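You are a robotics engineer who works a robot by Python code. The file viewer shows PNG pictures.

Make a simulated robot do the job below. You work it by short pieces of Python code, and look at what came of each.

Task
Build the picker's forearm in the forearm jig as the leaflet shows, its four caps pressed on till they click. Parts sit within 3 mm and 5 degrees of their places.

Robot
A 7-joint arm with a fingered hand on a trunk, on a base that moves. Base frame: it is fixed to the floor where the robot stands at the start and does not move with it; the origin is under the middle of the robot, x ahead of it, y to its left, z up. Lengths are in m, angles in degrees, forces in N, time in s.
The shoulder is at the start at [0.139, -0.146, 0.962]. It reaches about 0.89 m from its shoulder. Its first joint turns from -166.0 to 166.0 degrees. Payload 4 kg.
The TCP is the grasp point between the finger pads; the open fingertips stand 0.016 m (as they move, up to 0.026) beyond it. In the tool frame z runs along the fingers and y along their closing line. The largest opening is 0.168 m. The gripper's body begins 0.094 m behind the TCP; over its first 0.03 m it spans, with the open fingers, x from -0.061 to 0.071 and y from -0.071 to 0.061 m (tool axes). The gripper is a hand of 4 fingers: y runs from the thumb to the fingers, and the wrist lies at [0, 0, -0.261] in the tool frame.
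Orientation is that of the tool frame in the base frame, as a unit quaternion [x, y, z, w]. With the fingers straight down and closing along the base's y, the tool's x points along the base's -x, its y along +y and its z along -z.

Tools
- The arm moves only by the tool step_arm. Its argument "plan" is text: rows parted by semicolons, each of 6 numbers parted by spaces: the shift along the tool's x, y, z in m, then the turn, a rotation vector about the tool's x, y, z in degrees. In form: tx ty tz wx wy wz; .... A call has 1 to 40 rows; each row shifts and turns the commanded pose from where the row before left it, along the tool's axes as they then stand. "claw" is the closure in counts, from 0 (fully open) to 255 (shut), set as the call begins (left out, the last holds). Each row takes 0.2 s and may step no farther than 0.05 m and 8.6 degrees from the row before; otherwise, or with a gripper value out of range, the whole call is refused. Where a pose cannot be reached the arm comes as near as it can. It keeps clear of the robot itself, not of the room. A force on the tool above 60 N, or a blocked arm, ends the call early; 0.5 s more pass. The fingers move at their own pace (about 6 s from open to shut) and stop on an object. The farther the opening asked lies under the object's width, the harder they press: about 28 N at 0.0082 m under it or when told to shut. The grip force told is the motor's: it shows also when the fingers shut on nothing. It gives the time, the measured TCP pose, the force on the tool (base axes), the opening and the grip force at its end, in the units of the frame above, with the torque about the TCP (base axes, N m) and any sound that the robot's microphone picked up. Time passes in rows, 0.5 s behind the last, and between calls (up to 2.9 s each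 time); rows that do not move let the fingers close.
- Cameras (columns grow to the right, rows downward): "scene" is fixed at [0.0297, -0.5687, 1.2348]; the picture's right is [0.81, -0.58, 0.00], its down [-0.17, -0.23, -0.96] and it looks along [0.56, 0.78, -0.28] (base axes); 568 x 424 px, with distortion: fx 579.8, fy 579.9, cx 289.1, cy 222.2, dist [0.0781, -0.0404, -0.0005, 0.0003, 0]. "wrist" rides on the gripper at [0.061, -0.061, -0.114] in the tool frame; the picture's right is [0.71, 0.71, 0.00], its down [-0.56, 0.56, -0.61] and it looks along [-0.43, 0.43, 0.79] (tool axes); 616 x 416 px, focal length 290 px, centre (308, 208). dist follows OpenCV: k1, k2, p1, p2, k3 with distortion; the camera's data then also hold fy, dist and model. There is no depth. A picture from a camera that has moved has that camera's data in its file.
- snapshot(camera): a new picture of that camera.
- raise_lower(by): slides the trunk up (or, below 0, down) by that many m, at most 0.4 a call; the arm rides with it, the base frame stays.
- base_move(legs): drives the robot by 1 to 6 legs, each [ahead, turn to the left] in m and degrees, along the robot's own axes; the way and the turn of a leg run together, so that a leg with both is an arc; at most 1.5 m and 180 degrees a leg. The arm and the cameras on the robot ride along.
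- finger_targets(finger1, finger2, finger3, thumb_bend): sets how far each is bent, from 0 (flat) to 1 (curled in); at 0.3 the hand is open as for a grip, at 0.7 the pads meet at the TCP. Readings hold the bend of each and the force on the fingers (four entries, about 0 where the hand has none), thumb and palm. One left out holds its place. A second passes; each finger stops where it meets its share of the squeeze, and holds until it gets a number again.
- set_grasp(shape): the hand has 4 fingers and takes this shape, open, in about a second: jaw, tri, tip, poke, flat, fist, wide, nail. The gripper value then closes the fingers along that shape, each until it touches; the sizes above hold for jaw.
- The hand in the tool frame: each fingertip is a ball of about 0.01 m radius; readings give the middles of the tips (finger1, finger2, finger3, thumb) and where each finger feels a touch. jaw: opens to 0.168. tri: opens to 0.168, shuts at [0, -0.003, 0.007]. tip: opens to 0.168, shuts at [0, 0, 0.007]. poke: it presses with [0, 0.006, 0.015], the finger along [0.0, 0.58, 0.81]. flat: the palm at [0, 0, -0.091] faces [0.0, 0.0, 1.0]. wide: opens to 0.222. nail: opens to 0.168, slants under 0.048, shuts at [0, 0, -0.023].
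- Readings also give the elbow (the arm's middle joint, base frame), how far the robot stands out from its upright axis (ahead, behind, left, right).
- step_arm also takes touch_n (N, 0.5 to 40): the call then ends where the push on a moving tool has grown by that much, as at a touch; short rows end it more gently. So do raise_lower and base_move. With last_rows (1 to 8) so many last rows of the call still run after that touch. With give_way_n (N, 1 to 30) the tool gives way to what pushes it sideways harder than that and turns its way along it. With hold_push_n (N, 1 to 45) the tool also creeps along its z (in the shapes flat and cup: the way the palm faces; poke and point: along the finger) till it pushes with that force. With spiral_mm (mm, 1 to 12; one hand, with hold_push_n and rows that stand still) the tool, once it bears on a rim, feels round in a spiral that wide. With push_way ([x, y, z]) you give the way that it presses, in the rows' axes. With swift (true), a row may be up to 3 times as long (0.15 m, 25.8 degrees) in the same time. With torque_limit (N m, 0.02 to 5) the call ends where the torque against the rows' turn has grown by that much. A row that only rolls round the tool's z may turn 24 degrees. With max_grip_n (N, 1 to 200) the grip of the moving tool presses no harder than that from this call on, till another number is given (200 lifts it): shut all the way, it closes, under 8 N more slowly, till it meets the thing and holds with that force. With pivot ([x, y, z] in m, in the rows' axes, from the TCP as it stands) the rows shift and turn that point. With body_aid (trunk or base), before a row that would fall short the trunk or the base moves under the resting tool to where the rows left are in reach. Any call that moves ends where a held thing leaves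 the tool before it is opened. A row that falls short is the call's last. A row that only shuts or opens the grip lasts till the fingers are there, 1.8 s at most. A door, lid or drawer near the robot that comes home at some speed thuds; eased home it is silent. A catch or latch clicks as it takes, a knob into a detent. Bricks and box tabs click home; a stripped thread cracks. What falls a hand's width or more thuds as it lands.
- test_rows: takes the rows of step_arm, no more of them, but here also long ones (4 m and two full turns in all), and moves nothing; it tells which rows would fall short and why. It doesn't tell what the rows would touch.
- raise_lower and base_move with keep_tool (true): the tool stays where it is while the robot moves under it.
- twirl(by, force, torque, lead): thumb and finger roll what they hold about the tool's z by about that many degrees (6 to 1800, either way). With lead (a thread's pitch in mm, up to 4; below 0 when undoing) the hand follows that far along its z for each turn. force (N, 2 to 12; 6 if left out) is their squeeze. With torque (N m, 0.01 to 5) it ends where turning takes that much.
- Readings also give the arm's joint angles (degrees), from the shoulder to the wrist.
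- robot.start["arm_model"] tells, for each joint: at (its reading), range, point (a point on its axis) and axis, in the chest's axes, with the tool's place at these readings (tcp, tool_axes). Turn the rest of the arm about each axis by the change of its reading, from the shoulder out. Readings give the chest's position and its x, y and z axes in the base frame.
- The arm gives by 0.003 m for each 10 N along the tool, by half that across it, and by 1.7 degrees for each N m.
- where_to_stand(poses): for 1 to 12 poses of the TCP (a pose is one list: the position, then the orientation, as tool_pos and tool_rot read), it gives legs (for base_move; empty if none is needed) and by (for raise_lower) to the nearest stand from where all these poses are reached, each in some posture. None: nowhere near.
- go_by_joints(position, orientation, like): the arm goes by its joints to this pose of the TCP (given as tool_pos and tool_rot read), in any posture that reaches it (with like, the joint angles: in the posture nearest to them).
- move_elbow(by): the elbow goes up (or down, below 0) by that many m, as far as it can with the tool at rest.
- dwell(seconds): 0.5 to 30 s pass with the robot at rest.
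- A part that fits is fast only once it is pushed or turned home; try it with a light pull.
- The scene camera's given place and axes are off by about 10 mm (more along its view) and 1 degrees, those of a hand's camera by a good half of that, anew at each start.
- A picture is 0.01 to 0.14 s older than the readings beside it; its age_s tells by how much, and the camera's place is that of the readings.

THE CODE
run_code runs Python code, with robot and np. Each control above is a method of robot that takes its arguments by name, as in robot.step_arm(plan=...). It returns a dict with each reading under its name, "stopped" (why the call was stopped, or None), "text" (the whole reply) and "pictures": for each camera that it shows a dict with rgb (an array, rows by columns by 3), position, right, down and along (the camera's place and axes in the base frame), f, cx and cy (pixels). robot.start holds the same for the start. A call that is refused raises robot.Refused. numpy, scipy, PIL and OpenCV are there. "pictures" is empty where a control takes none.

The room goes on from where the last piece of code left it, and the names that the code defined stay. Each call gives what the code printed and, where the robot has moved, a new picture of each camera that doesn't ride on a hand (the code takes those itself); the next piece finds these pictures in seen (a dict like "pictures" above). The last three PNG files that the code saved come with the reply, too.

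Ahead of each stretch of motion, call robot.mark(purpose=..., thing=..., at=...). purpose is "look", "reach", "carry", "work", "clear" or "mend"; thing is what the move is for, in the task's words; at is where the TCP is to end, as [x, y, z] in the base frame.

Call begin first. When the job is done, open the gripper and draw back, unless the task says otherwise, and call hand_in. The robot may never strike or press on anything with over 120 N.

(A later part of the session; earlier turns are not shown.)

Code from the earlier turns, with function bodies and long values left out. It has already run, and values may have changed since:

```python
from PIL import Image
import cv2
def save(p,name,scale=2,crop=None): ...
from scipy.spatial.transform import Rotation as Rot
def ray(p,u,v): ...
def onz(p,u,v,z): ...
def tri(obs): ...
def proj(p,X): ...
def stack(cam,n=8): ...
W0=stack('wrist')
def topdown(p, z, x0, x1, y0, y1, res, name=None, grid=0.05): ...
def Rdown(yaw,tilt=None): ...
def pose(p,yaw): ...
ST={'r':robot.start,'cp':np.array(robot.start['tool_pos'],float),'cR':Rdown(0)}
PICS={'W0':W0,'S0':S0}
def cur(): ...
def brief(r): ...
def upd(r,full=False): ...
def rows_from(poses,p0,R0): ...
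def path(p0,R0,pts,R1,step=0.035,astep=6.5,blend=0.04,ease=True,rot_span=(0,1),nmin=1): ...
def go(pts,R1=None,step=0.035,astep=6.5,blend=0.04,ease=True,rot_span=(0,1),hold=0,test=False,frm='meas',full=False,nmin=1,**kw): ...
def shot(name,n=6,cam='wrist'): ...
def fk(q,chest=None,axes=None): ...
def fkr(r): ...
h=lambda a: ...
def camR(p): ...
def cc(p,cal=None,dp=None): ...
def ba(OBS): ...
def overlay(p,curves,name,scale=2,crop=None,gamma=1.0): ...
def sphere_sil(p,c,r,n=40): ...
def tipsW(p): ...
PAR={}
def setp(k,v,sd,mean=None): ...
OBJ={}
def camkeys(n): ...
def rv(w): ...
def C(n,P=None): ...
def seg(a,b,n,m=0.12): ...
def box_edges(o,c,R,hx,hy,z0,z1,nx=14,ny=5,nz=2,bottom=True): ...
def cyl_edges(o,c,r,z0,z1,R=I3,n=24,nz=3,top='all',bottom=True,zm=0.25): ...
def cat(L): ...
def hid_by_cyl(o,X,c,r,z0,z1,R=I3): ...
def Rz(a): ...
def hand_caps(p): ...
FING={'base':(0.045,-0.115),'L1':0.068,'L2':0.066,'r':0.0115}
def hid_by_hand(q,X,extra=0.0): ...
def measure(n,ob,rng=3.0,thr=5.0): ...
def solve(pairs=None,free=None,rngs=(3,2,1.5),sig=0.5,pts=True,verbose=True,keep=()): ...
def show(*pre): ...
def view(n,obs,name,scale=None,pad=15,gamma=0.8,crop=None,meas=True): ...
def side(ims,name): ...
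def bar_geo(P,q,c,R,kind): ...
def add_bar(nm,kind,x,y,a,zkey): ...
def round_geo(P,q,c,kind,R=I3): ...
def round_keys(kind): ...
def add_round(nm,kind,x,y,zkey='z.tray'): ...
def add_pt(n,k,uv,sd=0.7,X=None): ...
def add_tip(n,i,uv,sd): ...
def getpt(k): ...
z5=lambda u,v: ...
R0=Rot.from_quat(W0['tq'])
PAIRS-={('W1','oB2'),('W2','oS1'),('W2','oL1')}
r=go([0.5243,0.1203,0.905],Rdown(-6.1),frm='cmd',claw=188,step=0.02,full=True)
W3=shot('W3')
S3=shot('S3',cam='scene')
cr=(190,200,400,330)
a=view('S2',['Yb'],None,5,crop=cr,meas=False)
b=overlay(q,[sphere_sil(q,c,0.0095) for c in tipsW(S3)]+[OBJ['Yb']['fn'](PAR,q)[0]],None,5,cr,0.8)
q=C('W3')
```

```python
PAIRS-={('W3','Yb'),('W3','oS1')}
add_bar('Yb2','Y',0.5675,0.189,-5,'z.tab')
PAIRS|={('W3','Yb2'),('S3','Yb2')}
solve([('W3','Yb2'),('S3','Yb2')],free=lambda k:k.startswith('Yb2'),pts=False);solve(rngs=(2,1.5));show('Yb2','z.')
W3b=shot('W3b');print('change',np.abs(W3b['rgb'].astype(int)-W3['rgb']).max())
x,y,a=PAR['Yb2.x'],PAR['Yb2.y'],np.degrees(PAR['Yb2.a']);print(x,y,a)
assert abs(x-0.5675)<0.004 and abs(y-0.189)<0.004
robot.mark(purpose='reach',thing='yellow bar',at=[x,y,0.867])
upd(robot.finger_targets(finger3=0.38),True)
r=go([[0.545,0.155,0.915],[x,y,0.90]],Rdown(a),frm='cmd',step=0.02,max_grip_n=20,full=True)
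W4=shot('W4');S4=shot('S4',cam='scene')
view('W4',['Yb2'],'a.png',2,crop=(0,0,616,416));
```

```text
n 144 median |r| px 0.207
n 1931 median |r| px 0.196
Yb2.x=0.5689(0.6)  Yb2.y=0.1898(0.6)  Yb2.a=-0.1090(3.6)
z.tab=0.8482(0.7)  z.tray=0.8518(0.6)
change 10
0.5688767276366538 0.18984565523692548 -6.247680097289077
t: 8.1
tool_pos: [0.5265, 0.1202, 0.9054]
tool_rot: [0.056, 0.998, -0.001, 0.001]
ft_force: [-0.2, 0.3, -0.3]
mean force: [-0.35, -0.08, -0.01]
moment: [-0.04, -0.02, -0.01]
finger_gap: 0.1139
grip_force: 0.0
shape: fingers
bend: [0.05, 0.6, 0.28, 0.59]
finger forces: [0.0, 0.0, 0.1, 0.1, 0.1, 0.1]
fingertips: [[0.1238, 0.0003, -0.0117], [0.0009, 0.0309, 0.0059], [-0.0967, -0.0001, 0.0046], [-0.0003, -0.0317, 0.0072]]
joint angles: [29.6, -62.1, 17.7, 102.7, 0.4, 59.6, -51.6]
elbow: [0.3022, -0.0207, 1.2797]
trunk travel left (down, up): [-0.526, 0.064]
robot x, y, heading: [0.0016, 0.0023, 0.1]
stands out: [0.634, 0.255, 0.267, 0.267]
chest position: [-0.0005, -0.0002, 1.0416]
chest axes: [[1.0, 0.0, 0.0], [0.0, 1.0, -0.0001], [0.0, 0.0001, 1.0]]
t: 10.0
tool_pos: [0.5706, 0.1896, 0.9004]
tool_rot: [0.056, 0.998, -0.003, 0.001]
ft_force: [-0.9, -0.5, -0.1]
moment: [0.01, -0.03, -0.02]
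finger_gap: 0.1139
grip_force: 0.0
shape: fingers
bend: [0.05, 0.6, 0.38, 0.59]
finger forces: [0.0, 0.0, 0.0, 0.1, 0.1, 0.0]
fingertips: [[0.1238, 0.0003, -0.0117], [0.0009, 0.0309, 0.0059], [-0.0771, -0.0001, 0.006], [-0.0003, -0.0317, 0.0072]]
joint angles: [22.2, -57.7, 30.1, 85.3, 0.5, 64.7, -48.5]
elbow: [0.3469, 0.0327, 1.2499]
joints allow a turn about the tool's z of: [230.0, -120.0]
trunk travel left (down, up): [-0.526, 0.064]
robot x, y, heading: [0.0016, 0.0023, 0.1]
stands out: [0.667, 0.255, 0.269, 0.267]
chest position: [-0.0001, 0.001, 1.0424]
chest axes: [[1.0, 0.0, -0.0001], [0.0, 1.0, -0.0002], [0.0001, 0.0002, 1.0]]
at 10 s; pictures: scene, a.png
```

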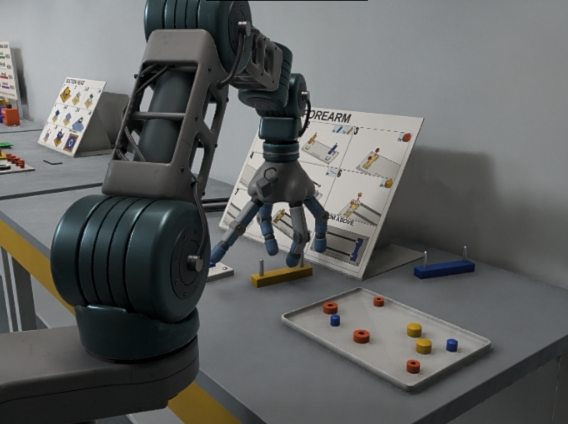

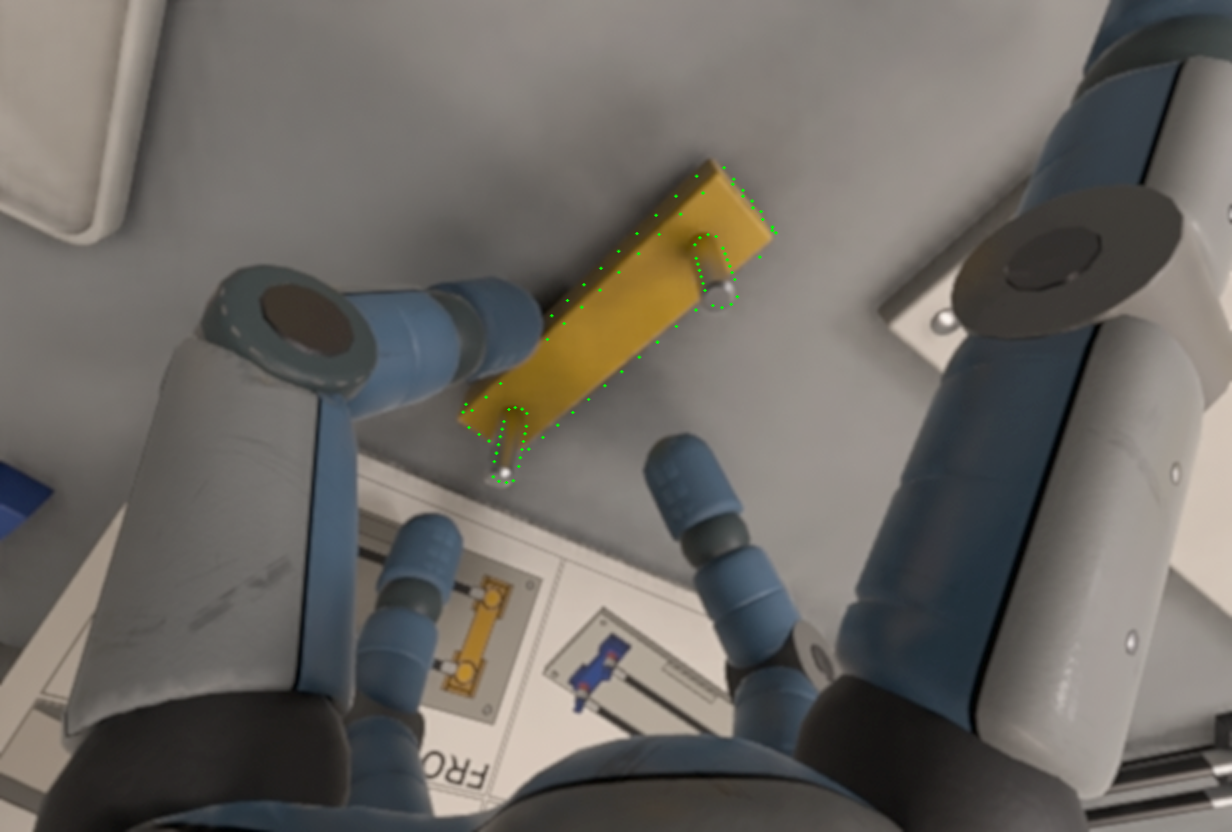

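```python
PAIRS|={('W4','Yb2'),('S4','Yb2')}
add_pt('W4','screw',h((944,321)),0.8);add_pt('W4','jigcorner',h((886,326)),1.0)
add_tip('W4',1,h((677,467)),1.0);add_tip('W4',3,h((495,324)),1.5);add_tip('W4',2,h((428,545)),1.5)
solve(rngs=(3,2,1.5));show('w','Yb2','z.','W4')
x,y=PAR['Yb2.x'],PAR['Yb2.y']
r=go([x-0.0008,y+0.0003,0.8662],frm='cmd',step=0.01,touch_n=3)
upd(robot.finger_targets(finger2=0.7,thumb_bend=0.7),True)
W5=shot('W5');view('W5',['Yb2'],'a.png',2,crop=(0,0,616,416));
```

```text
n 2100 median |r| px 0.196
w0=0.0039(0.4)  w1=-0.0025(0.4)  w2=-0.0006(0.6)  w3=-0.0056(1.0)  w4=0.0043(0.9)  w5=0.0042(1.7)
Yb2.x=0.5693(0.5)  Yb2.y=0.1889(0.4)  Yb2.a=-0.1126(2.5)
z.tab=0.8485(0.6)  z.tray=0.8521(0.5)
W4.d0=-0.0003(0.2)  W4.d1=0.0006(0.2)  W4.d2=0.0004(0.2)  W4.d3=0.0002(0.7)  W4.d4=0.0000(0.7)  W4.d5=0.0000(0.7)
t 11.8 stop: None pos [0.5681, 0.1887, 0.8667] ypr [-6.19 -0.22 -0.24] F [0.4, -0.5, 2.1] M [-0.06, 0.0, 0.01] gap 0.1139 grip 0.3
    touch : [None, None, None, [0.0008, -0.0325, 0.0183]]
    joints allow a turn about the tool's z of : [230.0, -120.0]
t: 13.1
tool_pos: [0.5683, 0.1879, 0.8695]
tool_rot: [0.056, 0.998, -0.004, 0.002]
ft_force: [-0.6, 0.1, 6.4]
mean force: [-0.34, -1.17, 4.57]
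moment: [-0.1, 0.03, 0.01]
finger_gap: 0.1134
grip_force: 3.2
shape: fingers
bend: [0.05, 0.66, 0.38, 0.64]
finger forces: [0.0, 1.7, 0.0, 0.0, 4.6, 0.1]
fingertips: [[0.1238, 0.0003, -0.0117], [0.0002, 0.0174, 0.0079], [-0.0771, -0.0001, 0.006], [-0.0003, -0.0256, 0.0087]]
touch: [-, [0.0009, 0.0154, 0.0161], -, [0.0014, -0.0267, 0.0201]]
joint angles: [22.7, -58.4, 32.7, 87.7, 0.8, 59.8, -48.6]
elbow: [0.3534, 0.0357, 1.2447]
trunk travel left (down, up): [-0.526, 0.064]
robot x, y, heading: [0.0016, 0.0023, 0.1]
stands out: [0.666, 0.255, 0.267, 0.267]
chest position: [-0.0005, 0.0007, 1.0424]
chest axes: [[1.0, 0.0, 0.0004], [0.0, 1.0, 0.0001], [-0.0004, -0.0001, 1.0]]
at 13 s; pictures: scene, a.png
```

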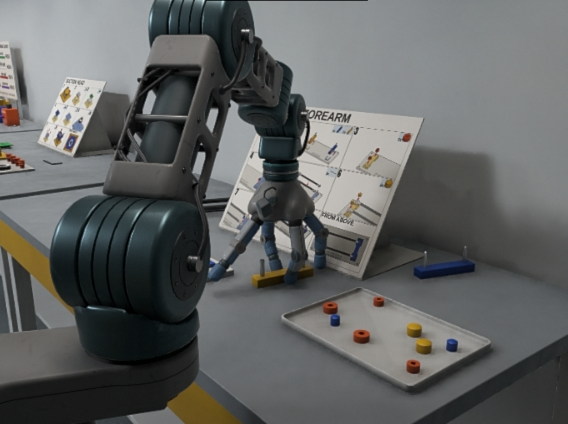

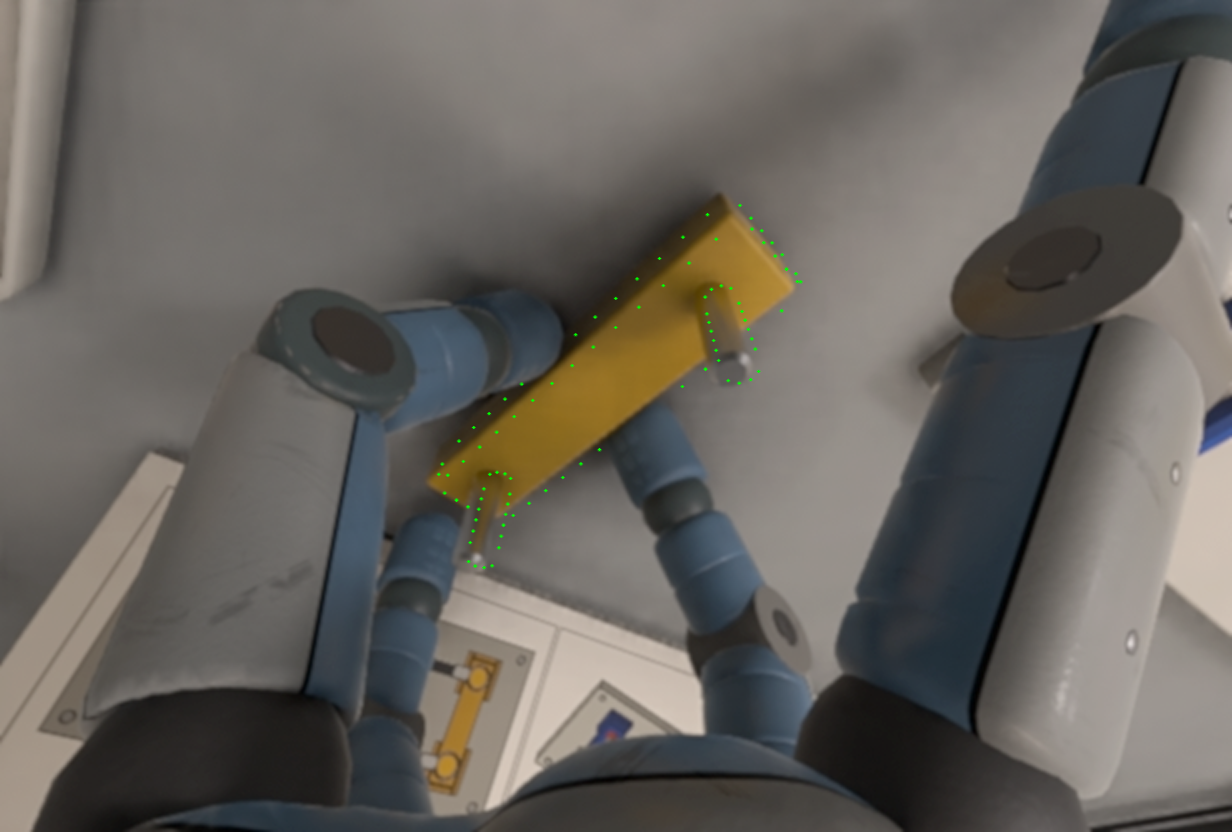

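```python
p=ST['cp'].copy();p[2]=0.8692;p[1]-=0.001
r=go(p,frm='cmd',hold=4,full=True)
W6=shot('W6');view('W6',['Yb2'],'a.png',2,crop=(0,0,616,416));
```

```text
t: 14.4
tool_pos: [0.5697, 0.1873, 0.8699]
tool_rot: [0.056, 0.998, -0.001, 0.0]
ft_force: [-0.5, -0.4, 0.7]
mean force: [0.28, 0.3, 1.14]
moment: [-0.07, 0.03, 0.04]
finger_gap: 0.114
grip_force: 2.8
shape: fingers
bend: [0.05, 0.68, 0.38, 0.64]
finger forces: [0.0, 1.9, 0.0, 0.2, 3.6, 0.0]
fingertips: [[0.1238, 0.0003, -0.0117], [-0.0005, 0.0118, 0.0088], [-0.0771, -0.0001, 0.006], [0.0001, -0.0278, 0.0092]]
touch: [-, [-0.0001, 0.0042, 0.0089], -, [-0.0007, -0.0246, 0.0156]]
joint angles: [22.9, -58.4, 32.4, 87.9, 0.5, 59.8, -48.6]
elbow: [0.3534, 0.0348, 1.2417]
joints allow a turn about the tool's z of: [230.0, -120.0]
trunk travel left (down, up): [-0.526, 0.064]
robot x, y, heading: [0.0016, 0.0023, 0.1]
stands out: [0.666, 0.255, 0.267, 0.267]
chest position: [-0.0002, 0.0009, 1.0424]
chest axes: [[1.0, -0.0001, 0.0], [0.0001, 1.0, 0.0], [0.0, 0.0, 1.0]]
at 14 s; pictures: scene, a.png
```

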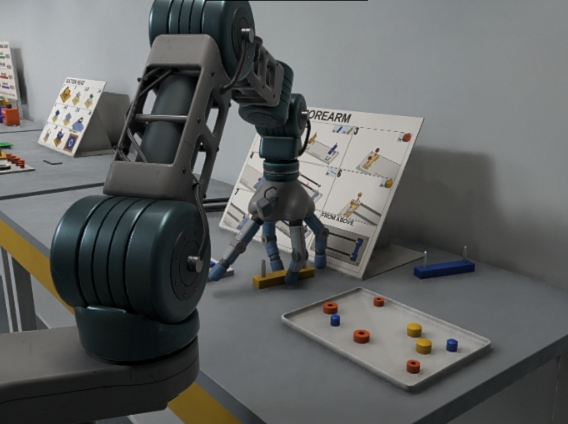

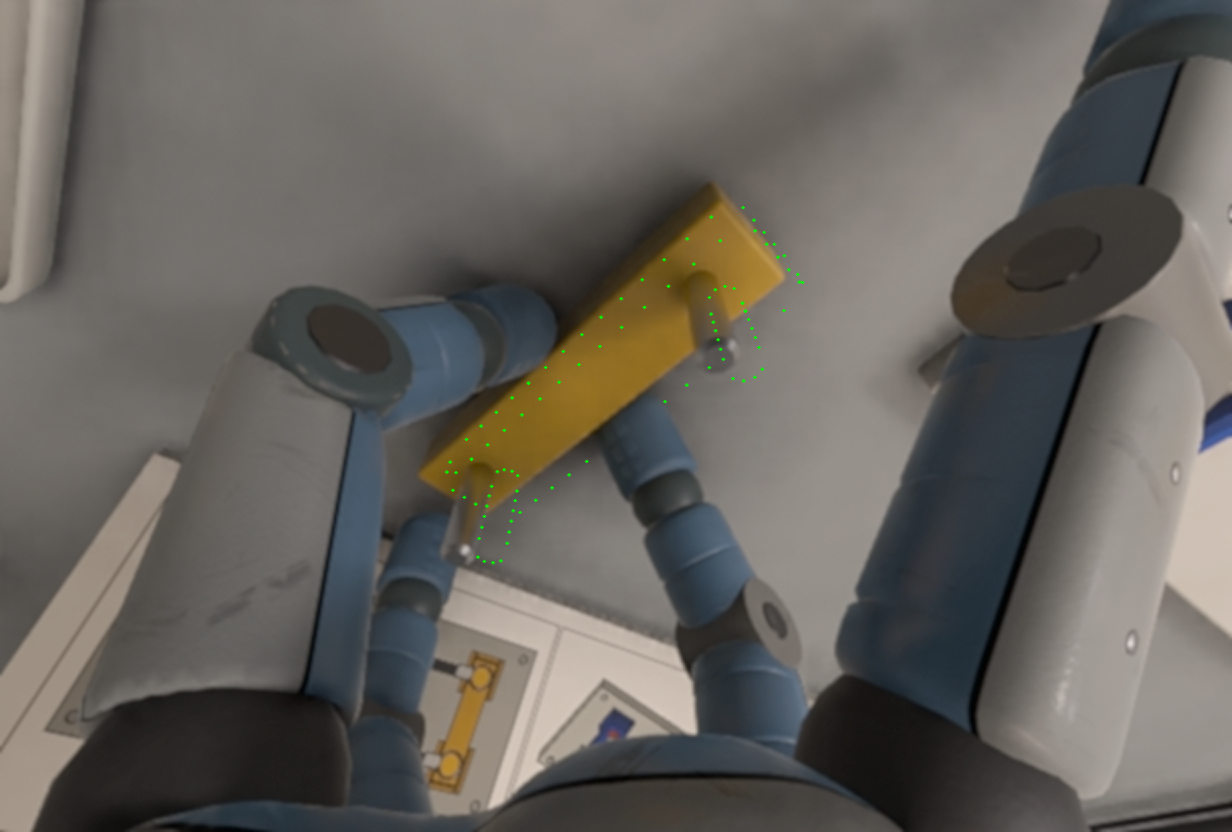

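```python
upd(robot.finger_targets(finger2=0.75,thumb_bend=0.78),True)
W7=shot('W7');view('W7',['Yb2'],'a.png',2,crop=(0,0,616,416));
```

```text
t: 15.3
tool_pos: [0.5691, 0.1868, 0.8699]
tool_rot: [0.056, 0.998, -0.002, 0.001]
ft_force: [-0.5, -1.4, 1.7]
mean force: [-0.09, -0.82, 1.96]
moment: [-0.1, -0.01, 0.0]
finger_gap: 0.1131
grip_force: 9.1
shape: fingers
bend: [0.05, 0.67, 0.38, 0.66]
finger forces: [0.0, 7.5, 0.0, 0.0, 10.9, 0.0]
fingertips: [[0.1238, 0.0003, -0.0117], [0.0002, 0.0136, 0.0084], [-0.0771, -0.0001, 0.006], [0.0007, -0.0242, 0.0105]]
touch: [-, [-0.0001, 0.0064, 0.0093], -, [-0.0007, -0.0201, 0.0134]]
joint angles: [22.8, -58.4, 32.4, 87.8, 0.7, 59.9, -48.7]
elbow: [0.3505, 0.0352, 1.2446]
trunk travel left (down, up): [-0.526, 0.064]
robot x, y, heading: [0.0016, 0.0023, 0.1]
stands out: [0.666, 0.255, 0.267, 0.267]
chest position: [-0.0003, 0.0008, 1.0424]
chest axes: [[1.0, -0.0002, 0.0001], [0.0002, 1.0, 0.0001], [-0.0001, -0.0001, 1.0]]
at 15 s; pictures: scene, a.png
```

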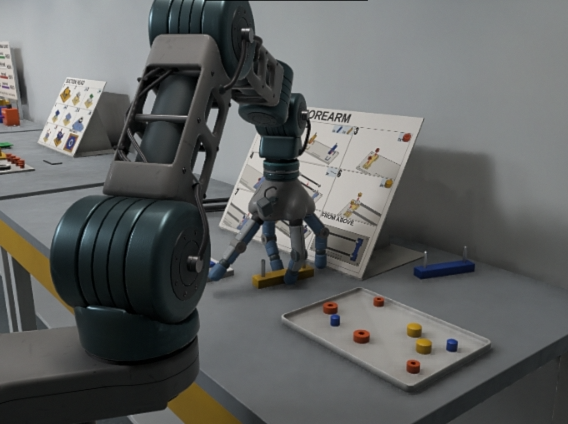

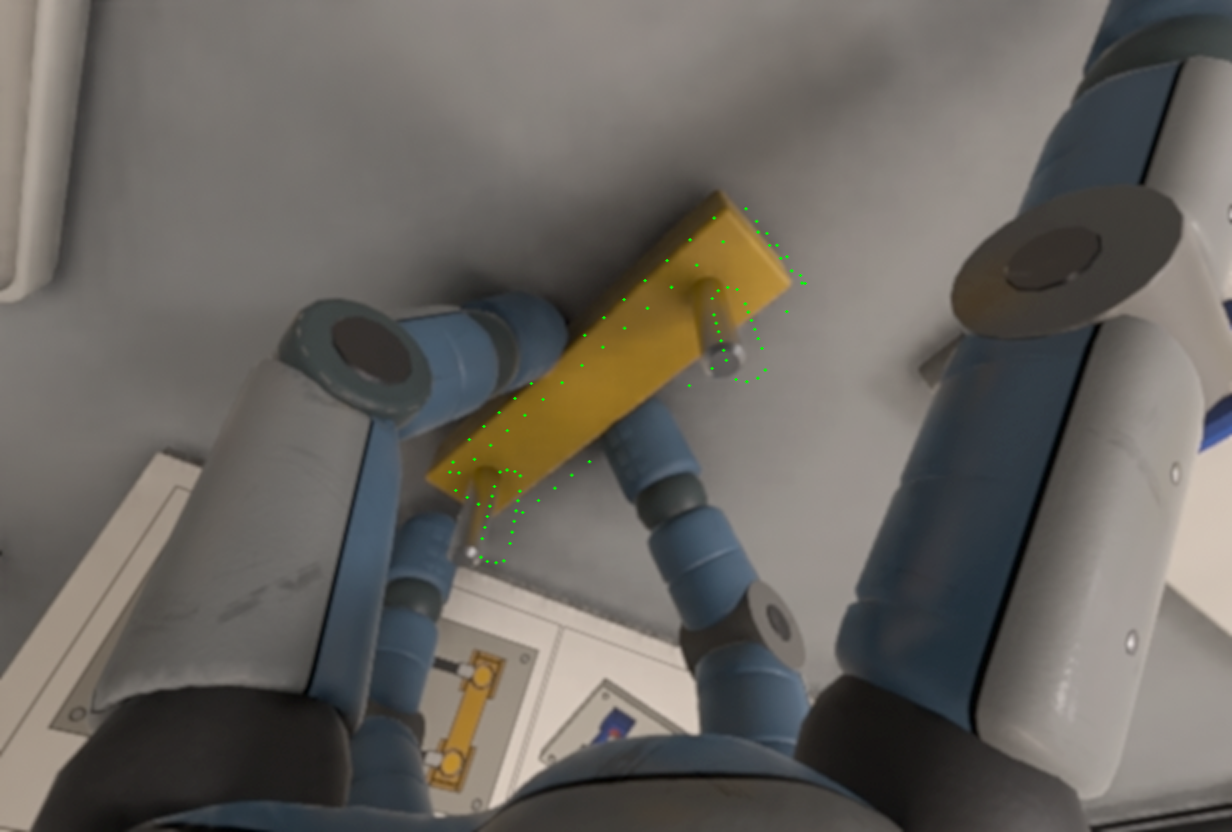

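```python
robot.mark(purpose='carry',thing='yellow bar',at=[0.43,0.56,0.882])
p=ST['cp'].copy()
r=go([p+[0,0,0.035],[0.55,0.21,0.925]],frm='cmd',step=0.01,blend=0.02,full=True)
W8=shot('W8');save(W8,'a.png',2);S8=shot('S8',cam='scene');save(S8,'b.png',5,(190,170,400,330))
```

```text
t: 17.5
tool_pos: [0.5506, 0.21, 0.9264]
tool_rot: [0.055, 0.998, -0.001, 0.002]
ft_force: [-0.3, -0.3, -0.7]
moment: [-0.05, -0.02, 0.01]
finger_gap: 0.1131
grip_force: 7.3
shape: fingers
bend: [0.05, 0.67, 0.38, 0.66]
finger forces: [0.0, 7.7, 0.0, 0.0, 7.7, 0.0]
fingertips: [[0.1238, 0.0003, -0.0117], [0.0002, 0.0136, 0.0084], [-0.0771, -0.0001, 0.006], [0.0007, -0.0242, 0.0105]]
touch: [-, [-0.0006, 0.0065, 0.0093], -, [0.0005, -0.0165, 0.0099]]
joint angles: [19.7, -58.4, 26.3, 86.0, 0.6, 67.7, -45.5]
elbow: [0.3296, 0.0362, 1.261]
joints allow a turn about the tool's z of: [220.0, -130.0]
trunk travel left (down, up): [-0.526, 0.064]
robot x, y, heading: [0.0016, 0.0023, 0.1]
stands out: [0.648, 0.255, 0.273, 0.267]
chest position: [-0.0002, 0.0009, 1.0424]
chest axes: [[1.0, 0.0, 0.0], [0.0, 1.0, -0.0001], [0.0, 0.0001, 1.0]]
at 17 s; pictures: scene, a.png, b.png
```

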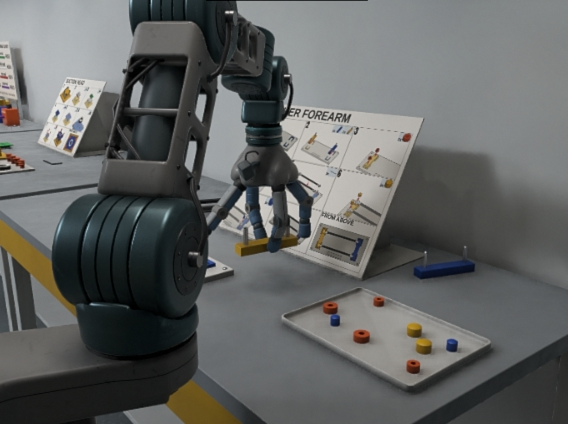

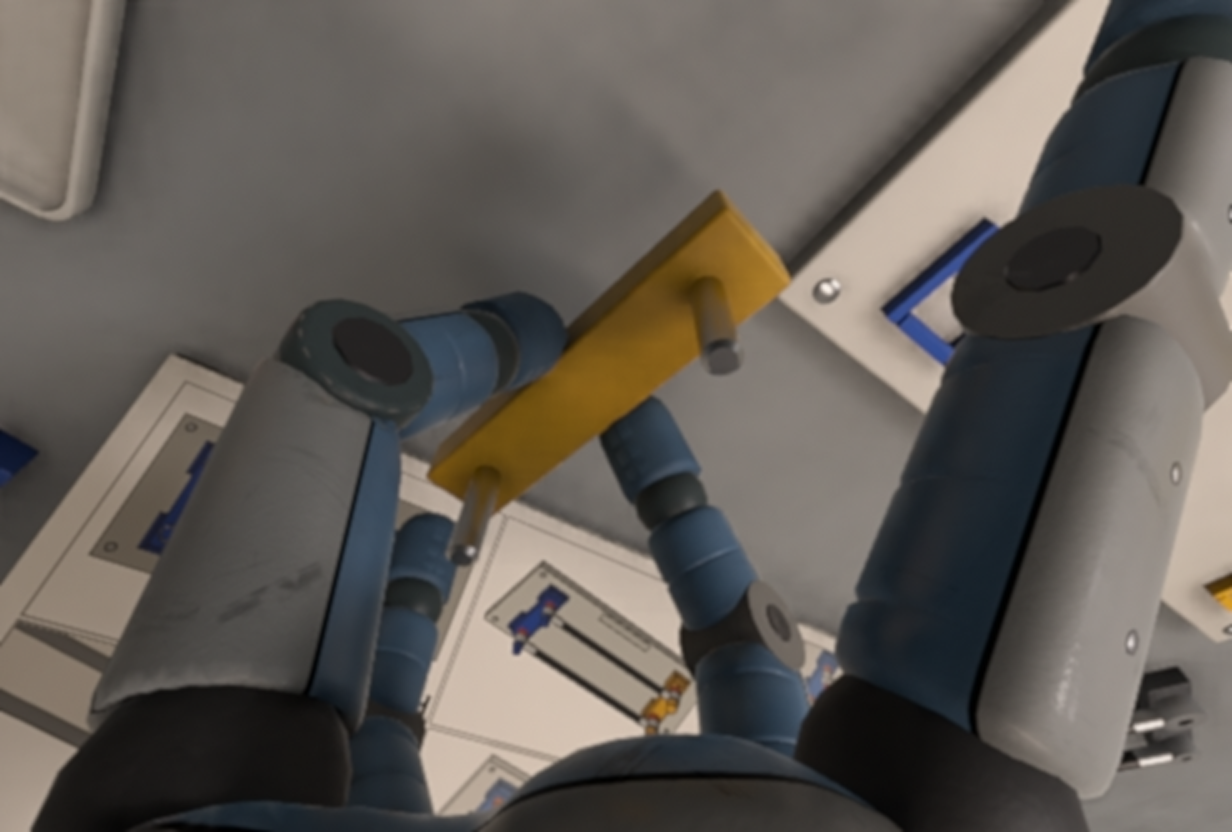

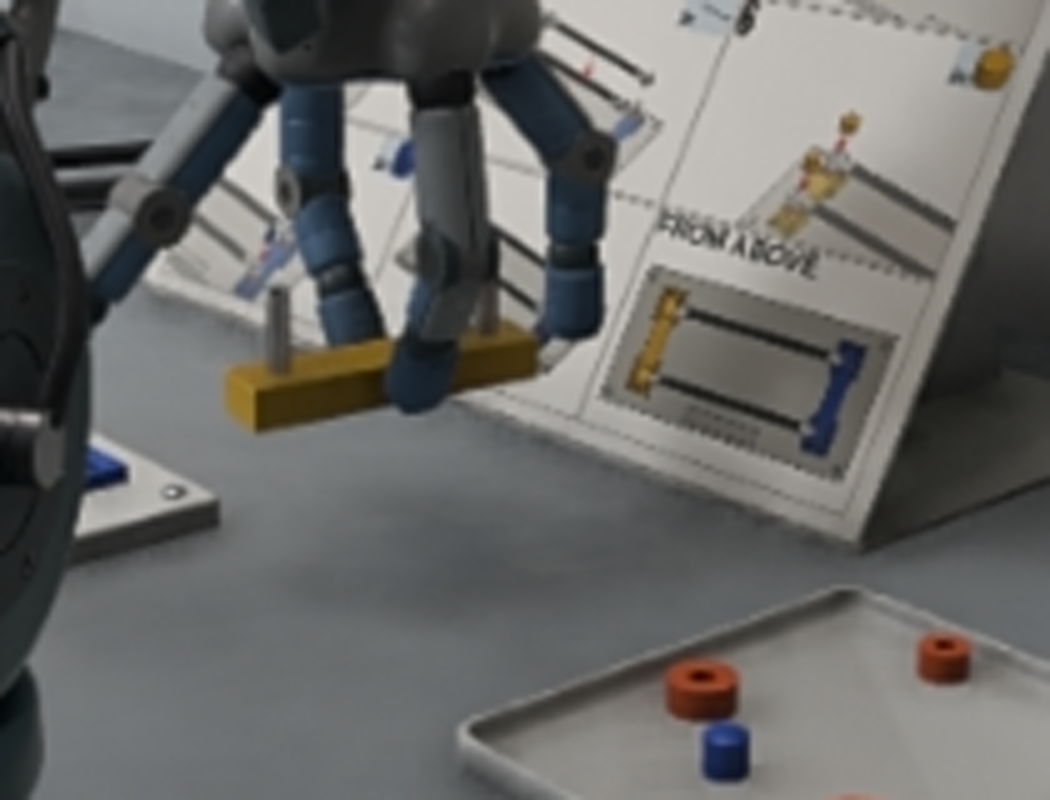

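```python
q=C('W0');g=dict(q);g['rgb']=(255*(q['rgb']/255.)**0.7).astype(np.uint8);topdown(g,0.80,-0.15,0.4,-0.25,0.35,0.0006,'a.png',0.05)
print('rest corner',onz(C('S0'),100+295/6-.5,180+250/6-.5,0.8485),onz(C('S0'),100+352/6-.5,180+248/6-.5,0.8485))
print(tri([(C('S0'),100+368/6-.5,180+190/6-.5),(C('W8'),*h((1153,720)))]),tri([(C('S0'),100+347/6-.5,180+148/6-.5),(C('W8'),*h((1155,755)))]))
save(W8,'b.png',10,(540,310,616,400));save(W4,'c.png',10,(540,340,616,416))
```

```text
rest corner [0.5327 0.655  0.8485] [0.5511 0.6444 0.8485]
(array([0.56  , 0.6476, 0.8717]), [0.0023, 0.0023]) (array([0.5825, 0.7145, 0.8696]), [0.0013, 0.0013])
at 17 s; pictures: a.png, b.png, c.png
```

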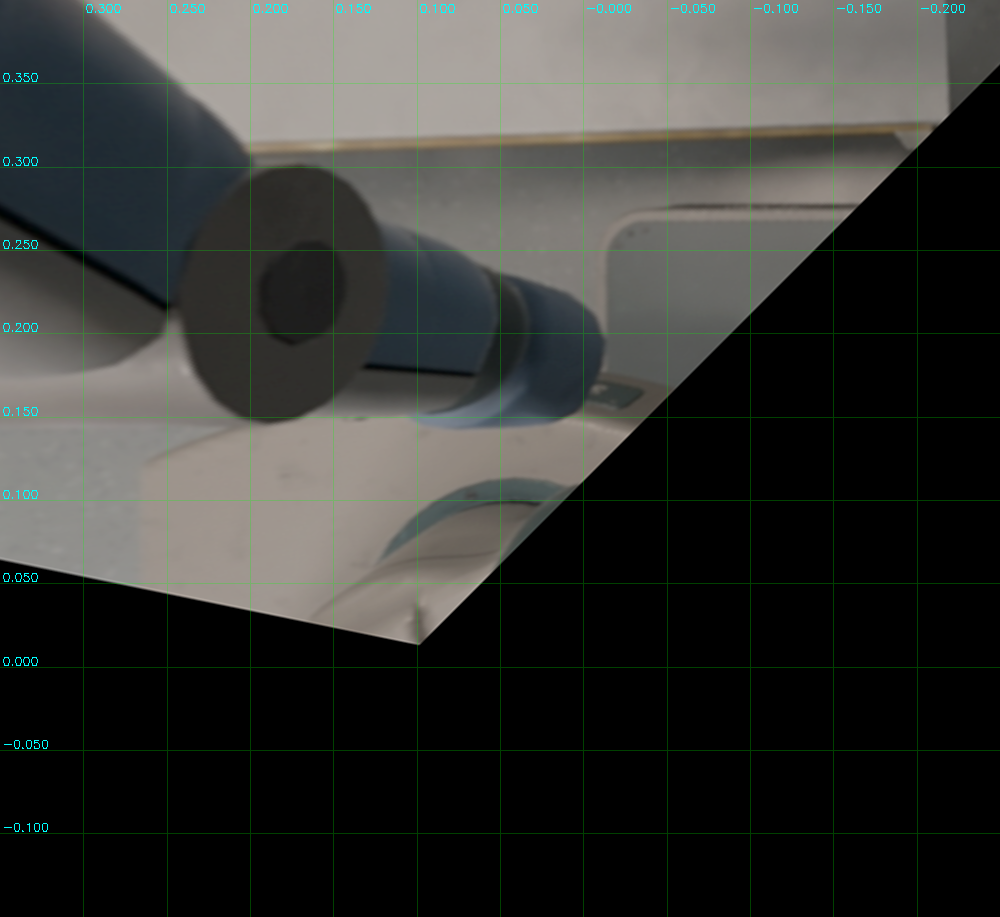

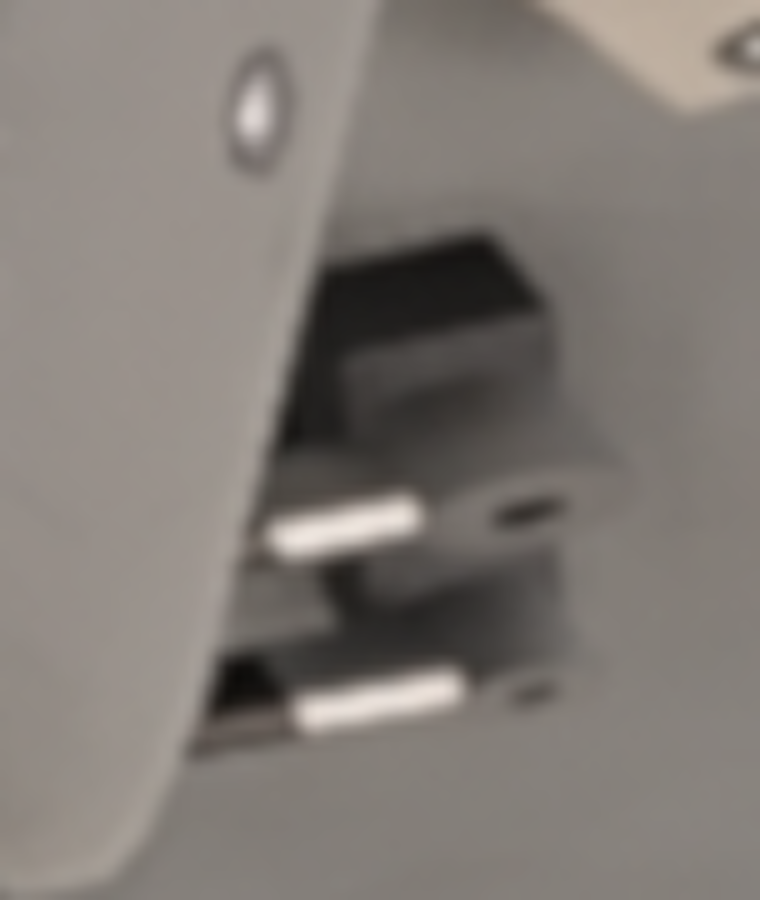

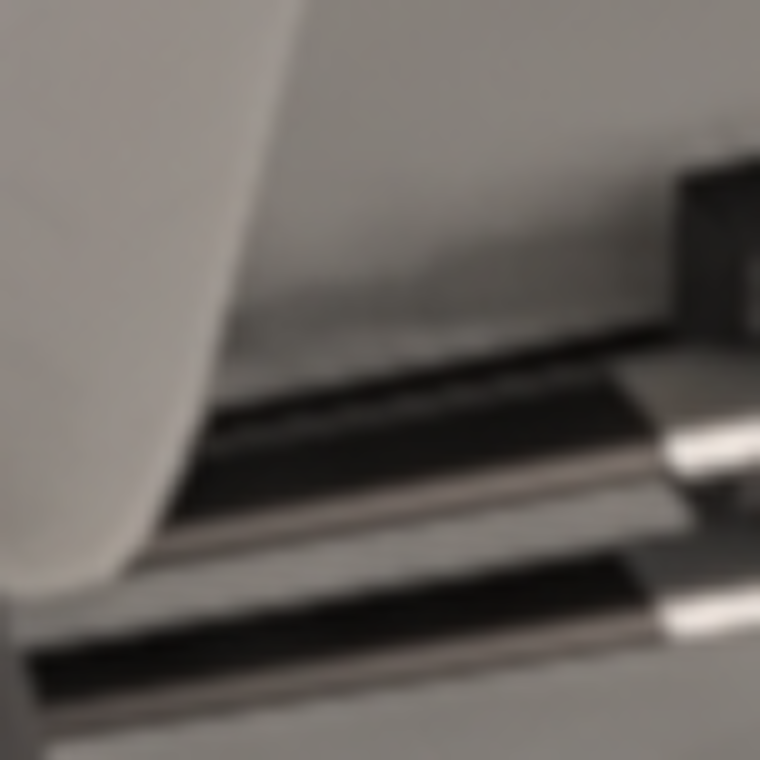

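```python
r=go([0.45,0.34,0.99],Rdown(-2),frm='cmd',step=0.03)
W9=shot('W9');save(W9,'a.png',2)
topdown(C('W9'),0.86,0.3,0.85,0.2,0.8,0.0005,'b.png',0.05);
```

```text
t 19.5 stop: None pos [0.4513, 0.34, 0.9907] ypr [-2.18 -0.11 -0.  ] F [0.4, 0.1, -0.7] M [0.03, 0.02, -0.01] gap 0.1131 grip 7.7
    touch : [None, [-0.0002, 0.0079, 0.0094], None, [0.0006, -0.0168, 0.0103]]
    joints allow a turn about the tool's z of : [210.0, -140.0]
at 20 s; pictures: scene, a.png, b.png
```

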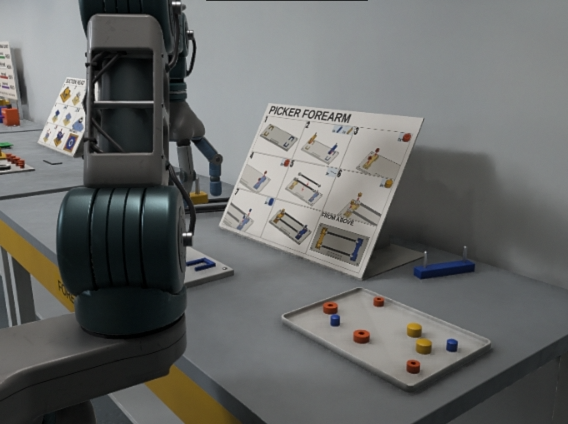

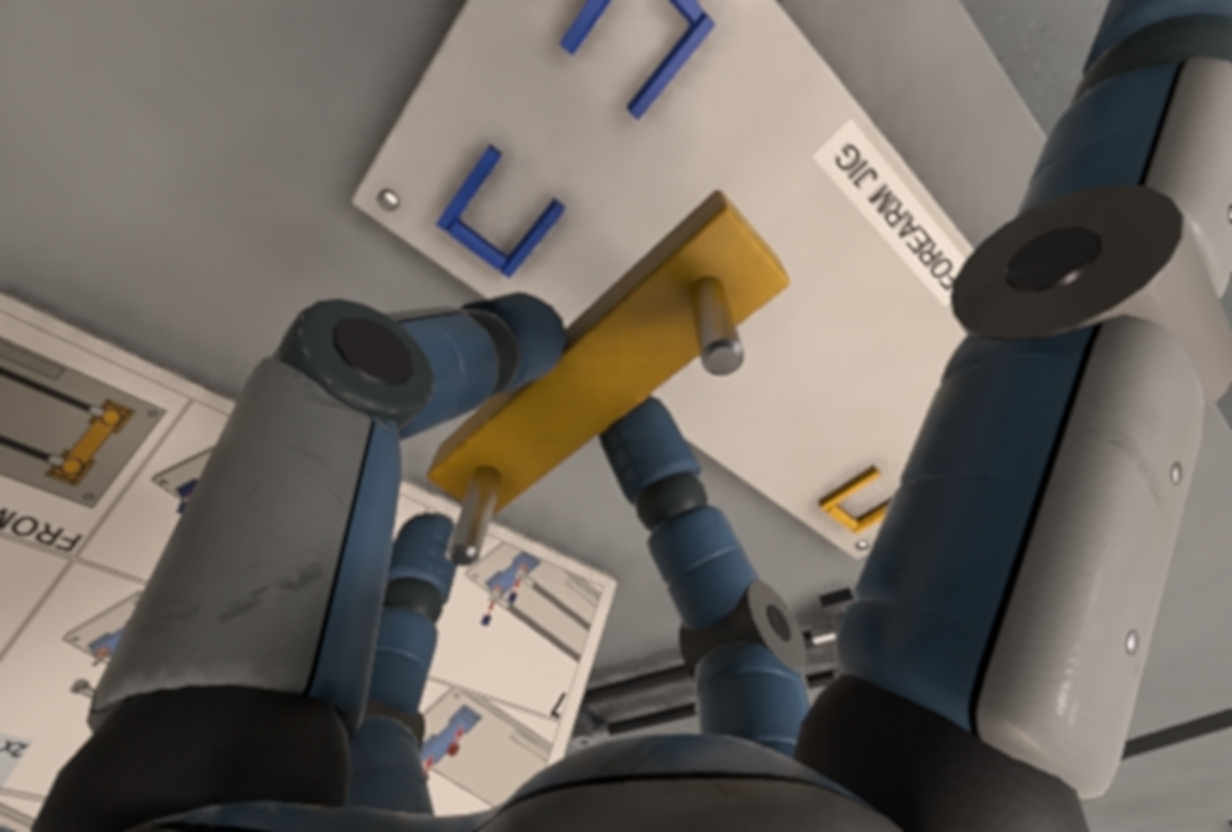

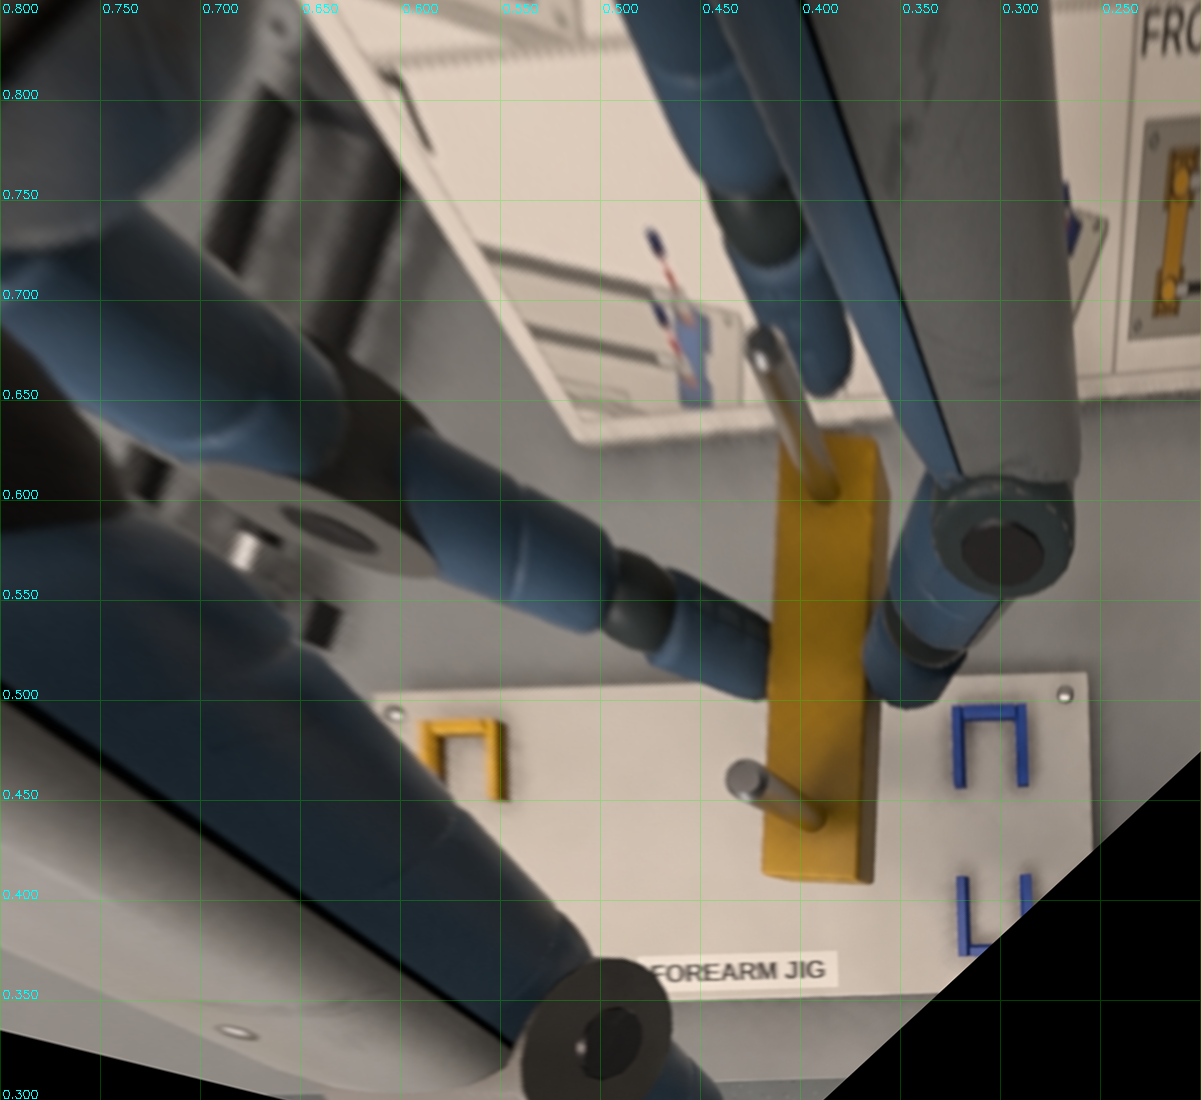

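```python
lib2=r'''
MP=np.array([0.0608,-0.0606,-0.1132])
_r=np.array([1,1,0.])/2**.5;_a=np.array([-0.4343,0.4343,0.7892]);_a/=np.linalg.norm(_a);MR=np.stack([_r,np.cross(_a,_r),_a],1)
def toolpose(P,q):
    # tool pose that goes with a calibrated wrist camera
    v=np.array([P['w%d'%i] for i in range(6)]);R0=q['_R']@rv(v[3:]).T;o=q['position']-R0@v[:3];Rt=R0@MR.T
    return o-Rt@MP,Rt
def TP(n): return toolpose(PAR,C(n))
RD=np.diag([-1.,1,-1])
def heldpose(P,q,nm):
    if 'dist' in q: q=C(q['w'],P)
    p,Rt=toolpose(P,q);return p+Rt@np.array([P[nm+'.'+a] for a in 'xyz']),Rt@RD@rv([P[nm+'.r'+a] for a in 'xyz'])
def heldkeys(nm): return [nm+'.'+a for a in('x','y','z','rx','ry','rz')]
BARK=lambda kind:['bar.l','bar.w','bar.h','bar.p','pin.r'+kind,'pin.h'+kind]
def add_held(nm,geo,keys,xyz,rsd=0.05):
    for a,v in zip('xyz',xyz): setp(nm+'.'+a,v,0.005);setp(nm+'.r'+a,0,rsd)
    OBJ[nm]={'fn':lambda P,q:geo(P,q,*heldpose(P,q,nm)),'keys':heldkeys(nm)+keys}
def hull_mask(n,sets,grow=3):
    q=C(n);m=np.zeros(q['rgb'].shape[:2],np.uint8)
    for X in sets: cv2.fillConvexPoly(m,cv2.convexHull(proj(q,X).round().astype(np.int32)),1)
    PICS[n]['mask']=cv2.dilate(m,np.ones((2*grow+1,2*grow+1),np.uint8))>0
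def boxpts(c,R,x0,x1,y0,y1,z0,z1): return c+np.array([[x,y,z] for x in(x0,x1) for y in(y0,y1) for z in(z0,z1)])@R.T
def mask_bar(n,nm):
    c,R=heldpose(PAR,C(n),nm);hull_mask(n,[boxpts(c,R,-.055,.055,-.012,.012,0,.014)]+[boxpts(c,R,s-.0035,s+.0035,-.0035,.0035,.014,.044) for s in(-.04,.04)])
def jigpose(P): return np.array([P['J.x'],P['J.y'],P['J.z']]),Rz(P['J.a'])
def pocket_geo(P,q,sgn):
    o=q['position'];c,R=jigpose(P);c=c+R@np.array([0,sgn*P['J.d']/2,0]);ol=R.T@(o-c)
    a,b,t,g,hh=P['J.il']/2,P['J.iw']/2,P['J.t'],P['J.g']/2,P['J.h'];X=[];T=[];V=[]
    for s in(1,-1):
        # outline: (p0,p1,outward normal,n)
        E=[((s*(a+t),-b-t),(s*(a+t),b+t),(s,0),6),((s*a,-b),(s*a,b),(-s,0),5)]
        for u in(1,-1): E+=[((s*g,u*(b+t)),(s*(a+t),u*(b+t)),(0,u),6),((s*g,u*b),(s*a,u*b),(0,-u),5),((s*g,u*b),(s*g,u*(b+t)),(-s,0),1)]
        for p0,p1,nn,n in E:
            face=(ol[0]-p0[0])*nn[0]+(ol[1]-p0[1])*nn[1];mid=np.array([(p0[0]+p1[0])/2,(p0[1]+p1[1])/2,0]);D=np.linalg.norm(ol-mid);wpx=face/D*hh*q['f']/D
            m=0.5 if n==1 else 0.18
            x,tt=seg([*p0,hh],[*p1,hh],n,m);X.append(x);T.append(tt);V.append(np.full(n,wpx<0 or wpx>3))
            x,tt=seg([*p0,0],[*p1,0],n,m);X.append(x);T.append(tt);V.append(np.full(n,wpx>0))
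    return c+np.vstack(X)@R.T,np.vstack(T)@R.T,np.concatenate(V)
JK=['J.x','J.y','J.z','J.a']
def yaw_of(R): return np.degrees(np.arctan2(R[1,0],R[0,0]))
def tilt_of(R): return np.degrees(np.array([np.arcsin(R[2,1]),-np.arcsin(R[2,0])]))
'''
open('vis2.py','w').write(lib2);exec(lib2)
L=[];LR=[]
for n in PICS:
    p=PICS[n]
    if n[0]=='W' and n!='W3b': Rt=Rot.from_quat(p['tq']).as_matrix();L.append(Rt.T@(p['position']-p['tp']));LR.append(Rt.T@camR(p))
print(np.mean(L,0),np.std(L,0),np.mean(LR,0).T.ravel())
for k,v,s in[('J.x',0.431,.01),('J.y',0.4345,.01),('J.z',0.8585,.004),('J.a',0.031,.05),('J.d',0.26,.005),('J.il',0.112,.002),('J.iw',0.026,.002),('J.t',0.006,.002),('J.g',0.044,.002),('J.h',0.005,.002),('J.hx',0.078,.004),('J.hy',0.18,.005)]: setp(k,v,s)
PK=JK+['J.d','J.il','J.iw','J.t','J.g','J.h']
OBJ['pY']={'fn':lambda P,q:pocket_geo(P,q,1),'keys':PK};OBJ['pB']={'fn':lambda P,q:pocket_geo(P,q,-1),'keys':PK}
OBJ['plate']={'fn':lambda P,q:box_edges(q['position'],*jigpose(P),P['J.hx'],P['J.hy'],-0.01,0,nx=16,ny=36,nz=1,bottom=False),'keys':JK+['J.hx','J.hy']}
add_held('hY',lambda P,q,c,R:bar_geo(P,q,c,R,'Y'),BARK('Y'),[0,-0.005,0.0213])
for n in['W8','W9']: PAIRS.add((n,'hY'))
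solve([('W8','hY'),('W9','hY')],free=lambda k:k.startswith('hY'),rngs=(6,4,2,1.5),pts=False);show('hY')
for n in['W8','W9']: mask_bar(n,'hY')
jp=[('W9','pY'),('W9','pB'),('W9','plate'),('W8','pB'),('W8','plate'),('W1','pB')]
solve(jp,free=lambda k:k.startswith('J.'),rngs=(5,3,2),pts=False);PAIRS|=set(jp);solve(rngs=(2,1.5));show('J.','hY','w','bar','pin')
c,R=jigpose(PAR);cY=c+R@[0,PAR['J.d']/2,0];print(cY)
r=go([cY[0],cY[1]+0.005,0.935],Rdown(np.degrees(PAR['J.a'])),frm='cmd',step=0.03)
W10=shot('W10');mask_bar('W10','hY')
jp=[('W10','pY'),('W10','plate'),('W10','hY')];PAIRS|=set(jp);solve();show('J.','hY','w','W10')
view('W9',['pY','pB','plate','hY'],'a.png',3,crop=(150,0,520,300));view('W10',['pY','plate','hY'],'b.png',4,crop=(180,40,480,300));save(W10,'c.png')
```

```text
[ 0.0611 -0.0602 -0.113 ] [0.0008 0.0006 0.001 ] [ 0.7072  0.707   0.0003 -0.5575  0.558  -0.6147 -0.4347  0.4345  0.7888]
n 155 median |r| px 0.497
hY.x=-0.0011(0.1)  hY.rx=0.0417(3.8)  hY.y=-0.0030(0.1)  hY.ry=0.0021(2.7)  hY.z=0.0220(0.2)  hY.rz=-0.0055(1.5)
n 212 median |r| px 0.244
n 2309 median |r| px 0.196
J.x=0.4300(0.5)  J.y=0.4335(0.7)  J.z=0.8598(0.7)  J.a=0.0293(1.5)  J.d=0.2597(0.7)  J.il=0.1117(0.3)  J.iw=0.0255(0.2)  J.t=0.0057(0.1)  J.g=0.0440(0.4)  J.h=0.0049(0.3)  J.hx=0.0794(0.2)  J.hy=0.1796(0.4)
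hY.x=-0.0011(0.1)  hY.rx=0.0417(3.8)  hY.y=-0.0030(0.1)  hY.ry=0.0021(2.7)  hY.z=0.0220(0.2)  hY.rz=-0.0055(1.5)
w0=0.0041(0.3)  w1=-0.0024(0.4)  w2=-0.0005(0.6)  w3=-0.0053(0.9)  w4=0.0036(0.9)  w5=0.0052(1.3)
bar.l=0.1092(0.2)  bar.w=0.0234(0.1)  bar.h=0.0147(0.1)  bar.p=0.0797(0.2)
pin.rY=0.0036(0.0)  pin.rB=0.0022(0.2)  pin.hY=0.0416(0.2)  pin.hB=0.0445(0.4)
[0.4262 0.5633 0.8598]
t 22.1 stop: None pos [0.4285, 0.5678, 0.9355] ypr [ 1.72  0.11 -0.12] F [-0.5, 0.0, -0.9] M [0.0, 0.02, 0.01] gap 0.1131 grip 6.9
    touch : [None, [0.0005, 0.007, 0.0083], None, [0.0, -0.0168, 0.0095]]
    joints allow a turn about the tool's z of : [240.0, -170.0]
n 2366 median |r| px 0.196
J.x=0.4304(0.4)  J.y=0.4344(0.5)  J.z=0.8586(0.6)  J.a=0.0273(1.0)  J.d=0.2608(0.3)  J.il=0.1118(0.3)  J.iw=0.0257(0.1)  J.t=0.0056(0.1)  J.g=0.0439(0.4)  J.h=0.0058(0.2)  J.hx=0.0797(0.1)  J.hy=0.1801(0.2)
hY.x=-0.0011(0.1)  hY.rx=0.0417(3.8)  hY.y=-0.0030(0.1)  hY.ry=0.0021(2.7)  hY.z=0.0220(0.2)  hY.rz=-0.0055(1.5)
w0=0.0042(0.3)  w1=-0.0024(0.3)  w2=-0.0005(0.6)  w3=-0.0055(0.9)  w4=0.0035(0.8)  w5=0.0054(1.0)
W10.d0=-0.0001(0.3)  W10.d1=-0.0001(0.3)  W10.d2=0.0003(0.2)  W10.d3=-0.0002(0.7)  W10.d4=-0.0001(0.7)  W10.d5=0.0003(0.7)
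at 22 s; pictures: scene, a.png, b.png, c.png
```

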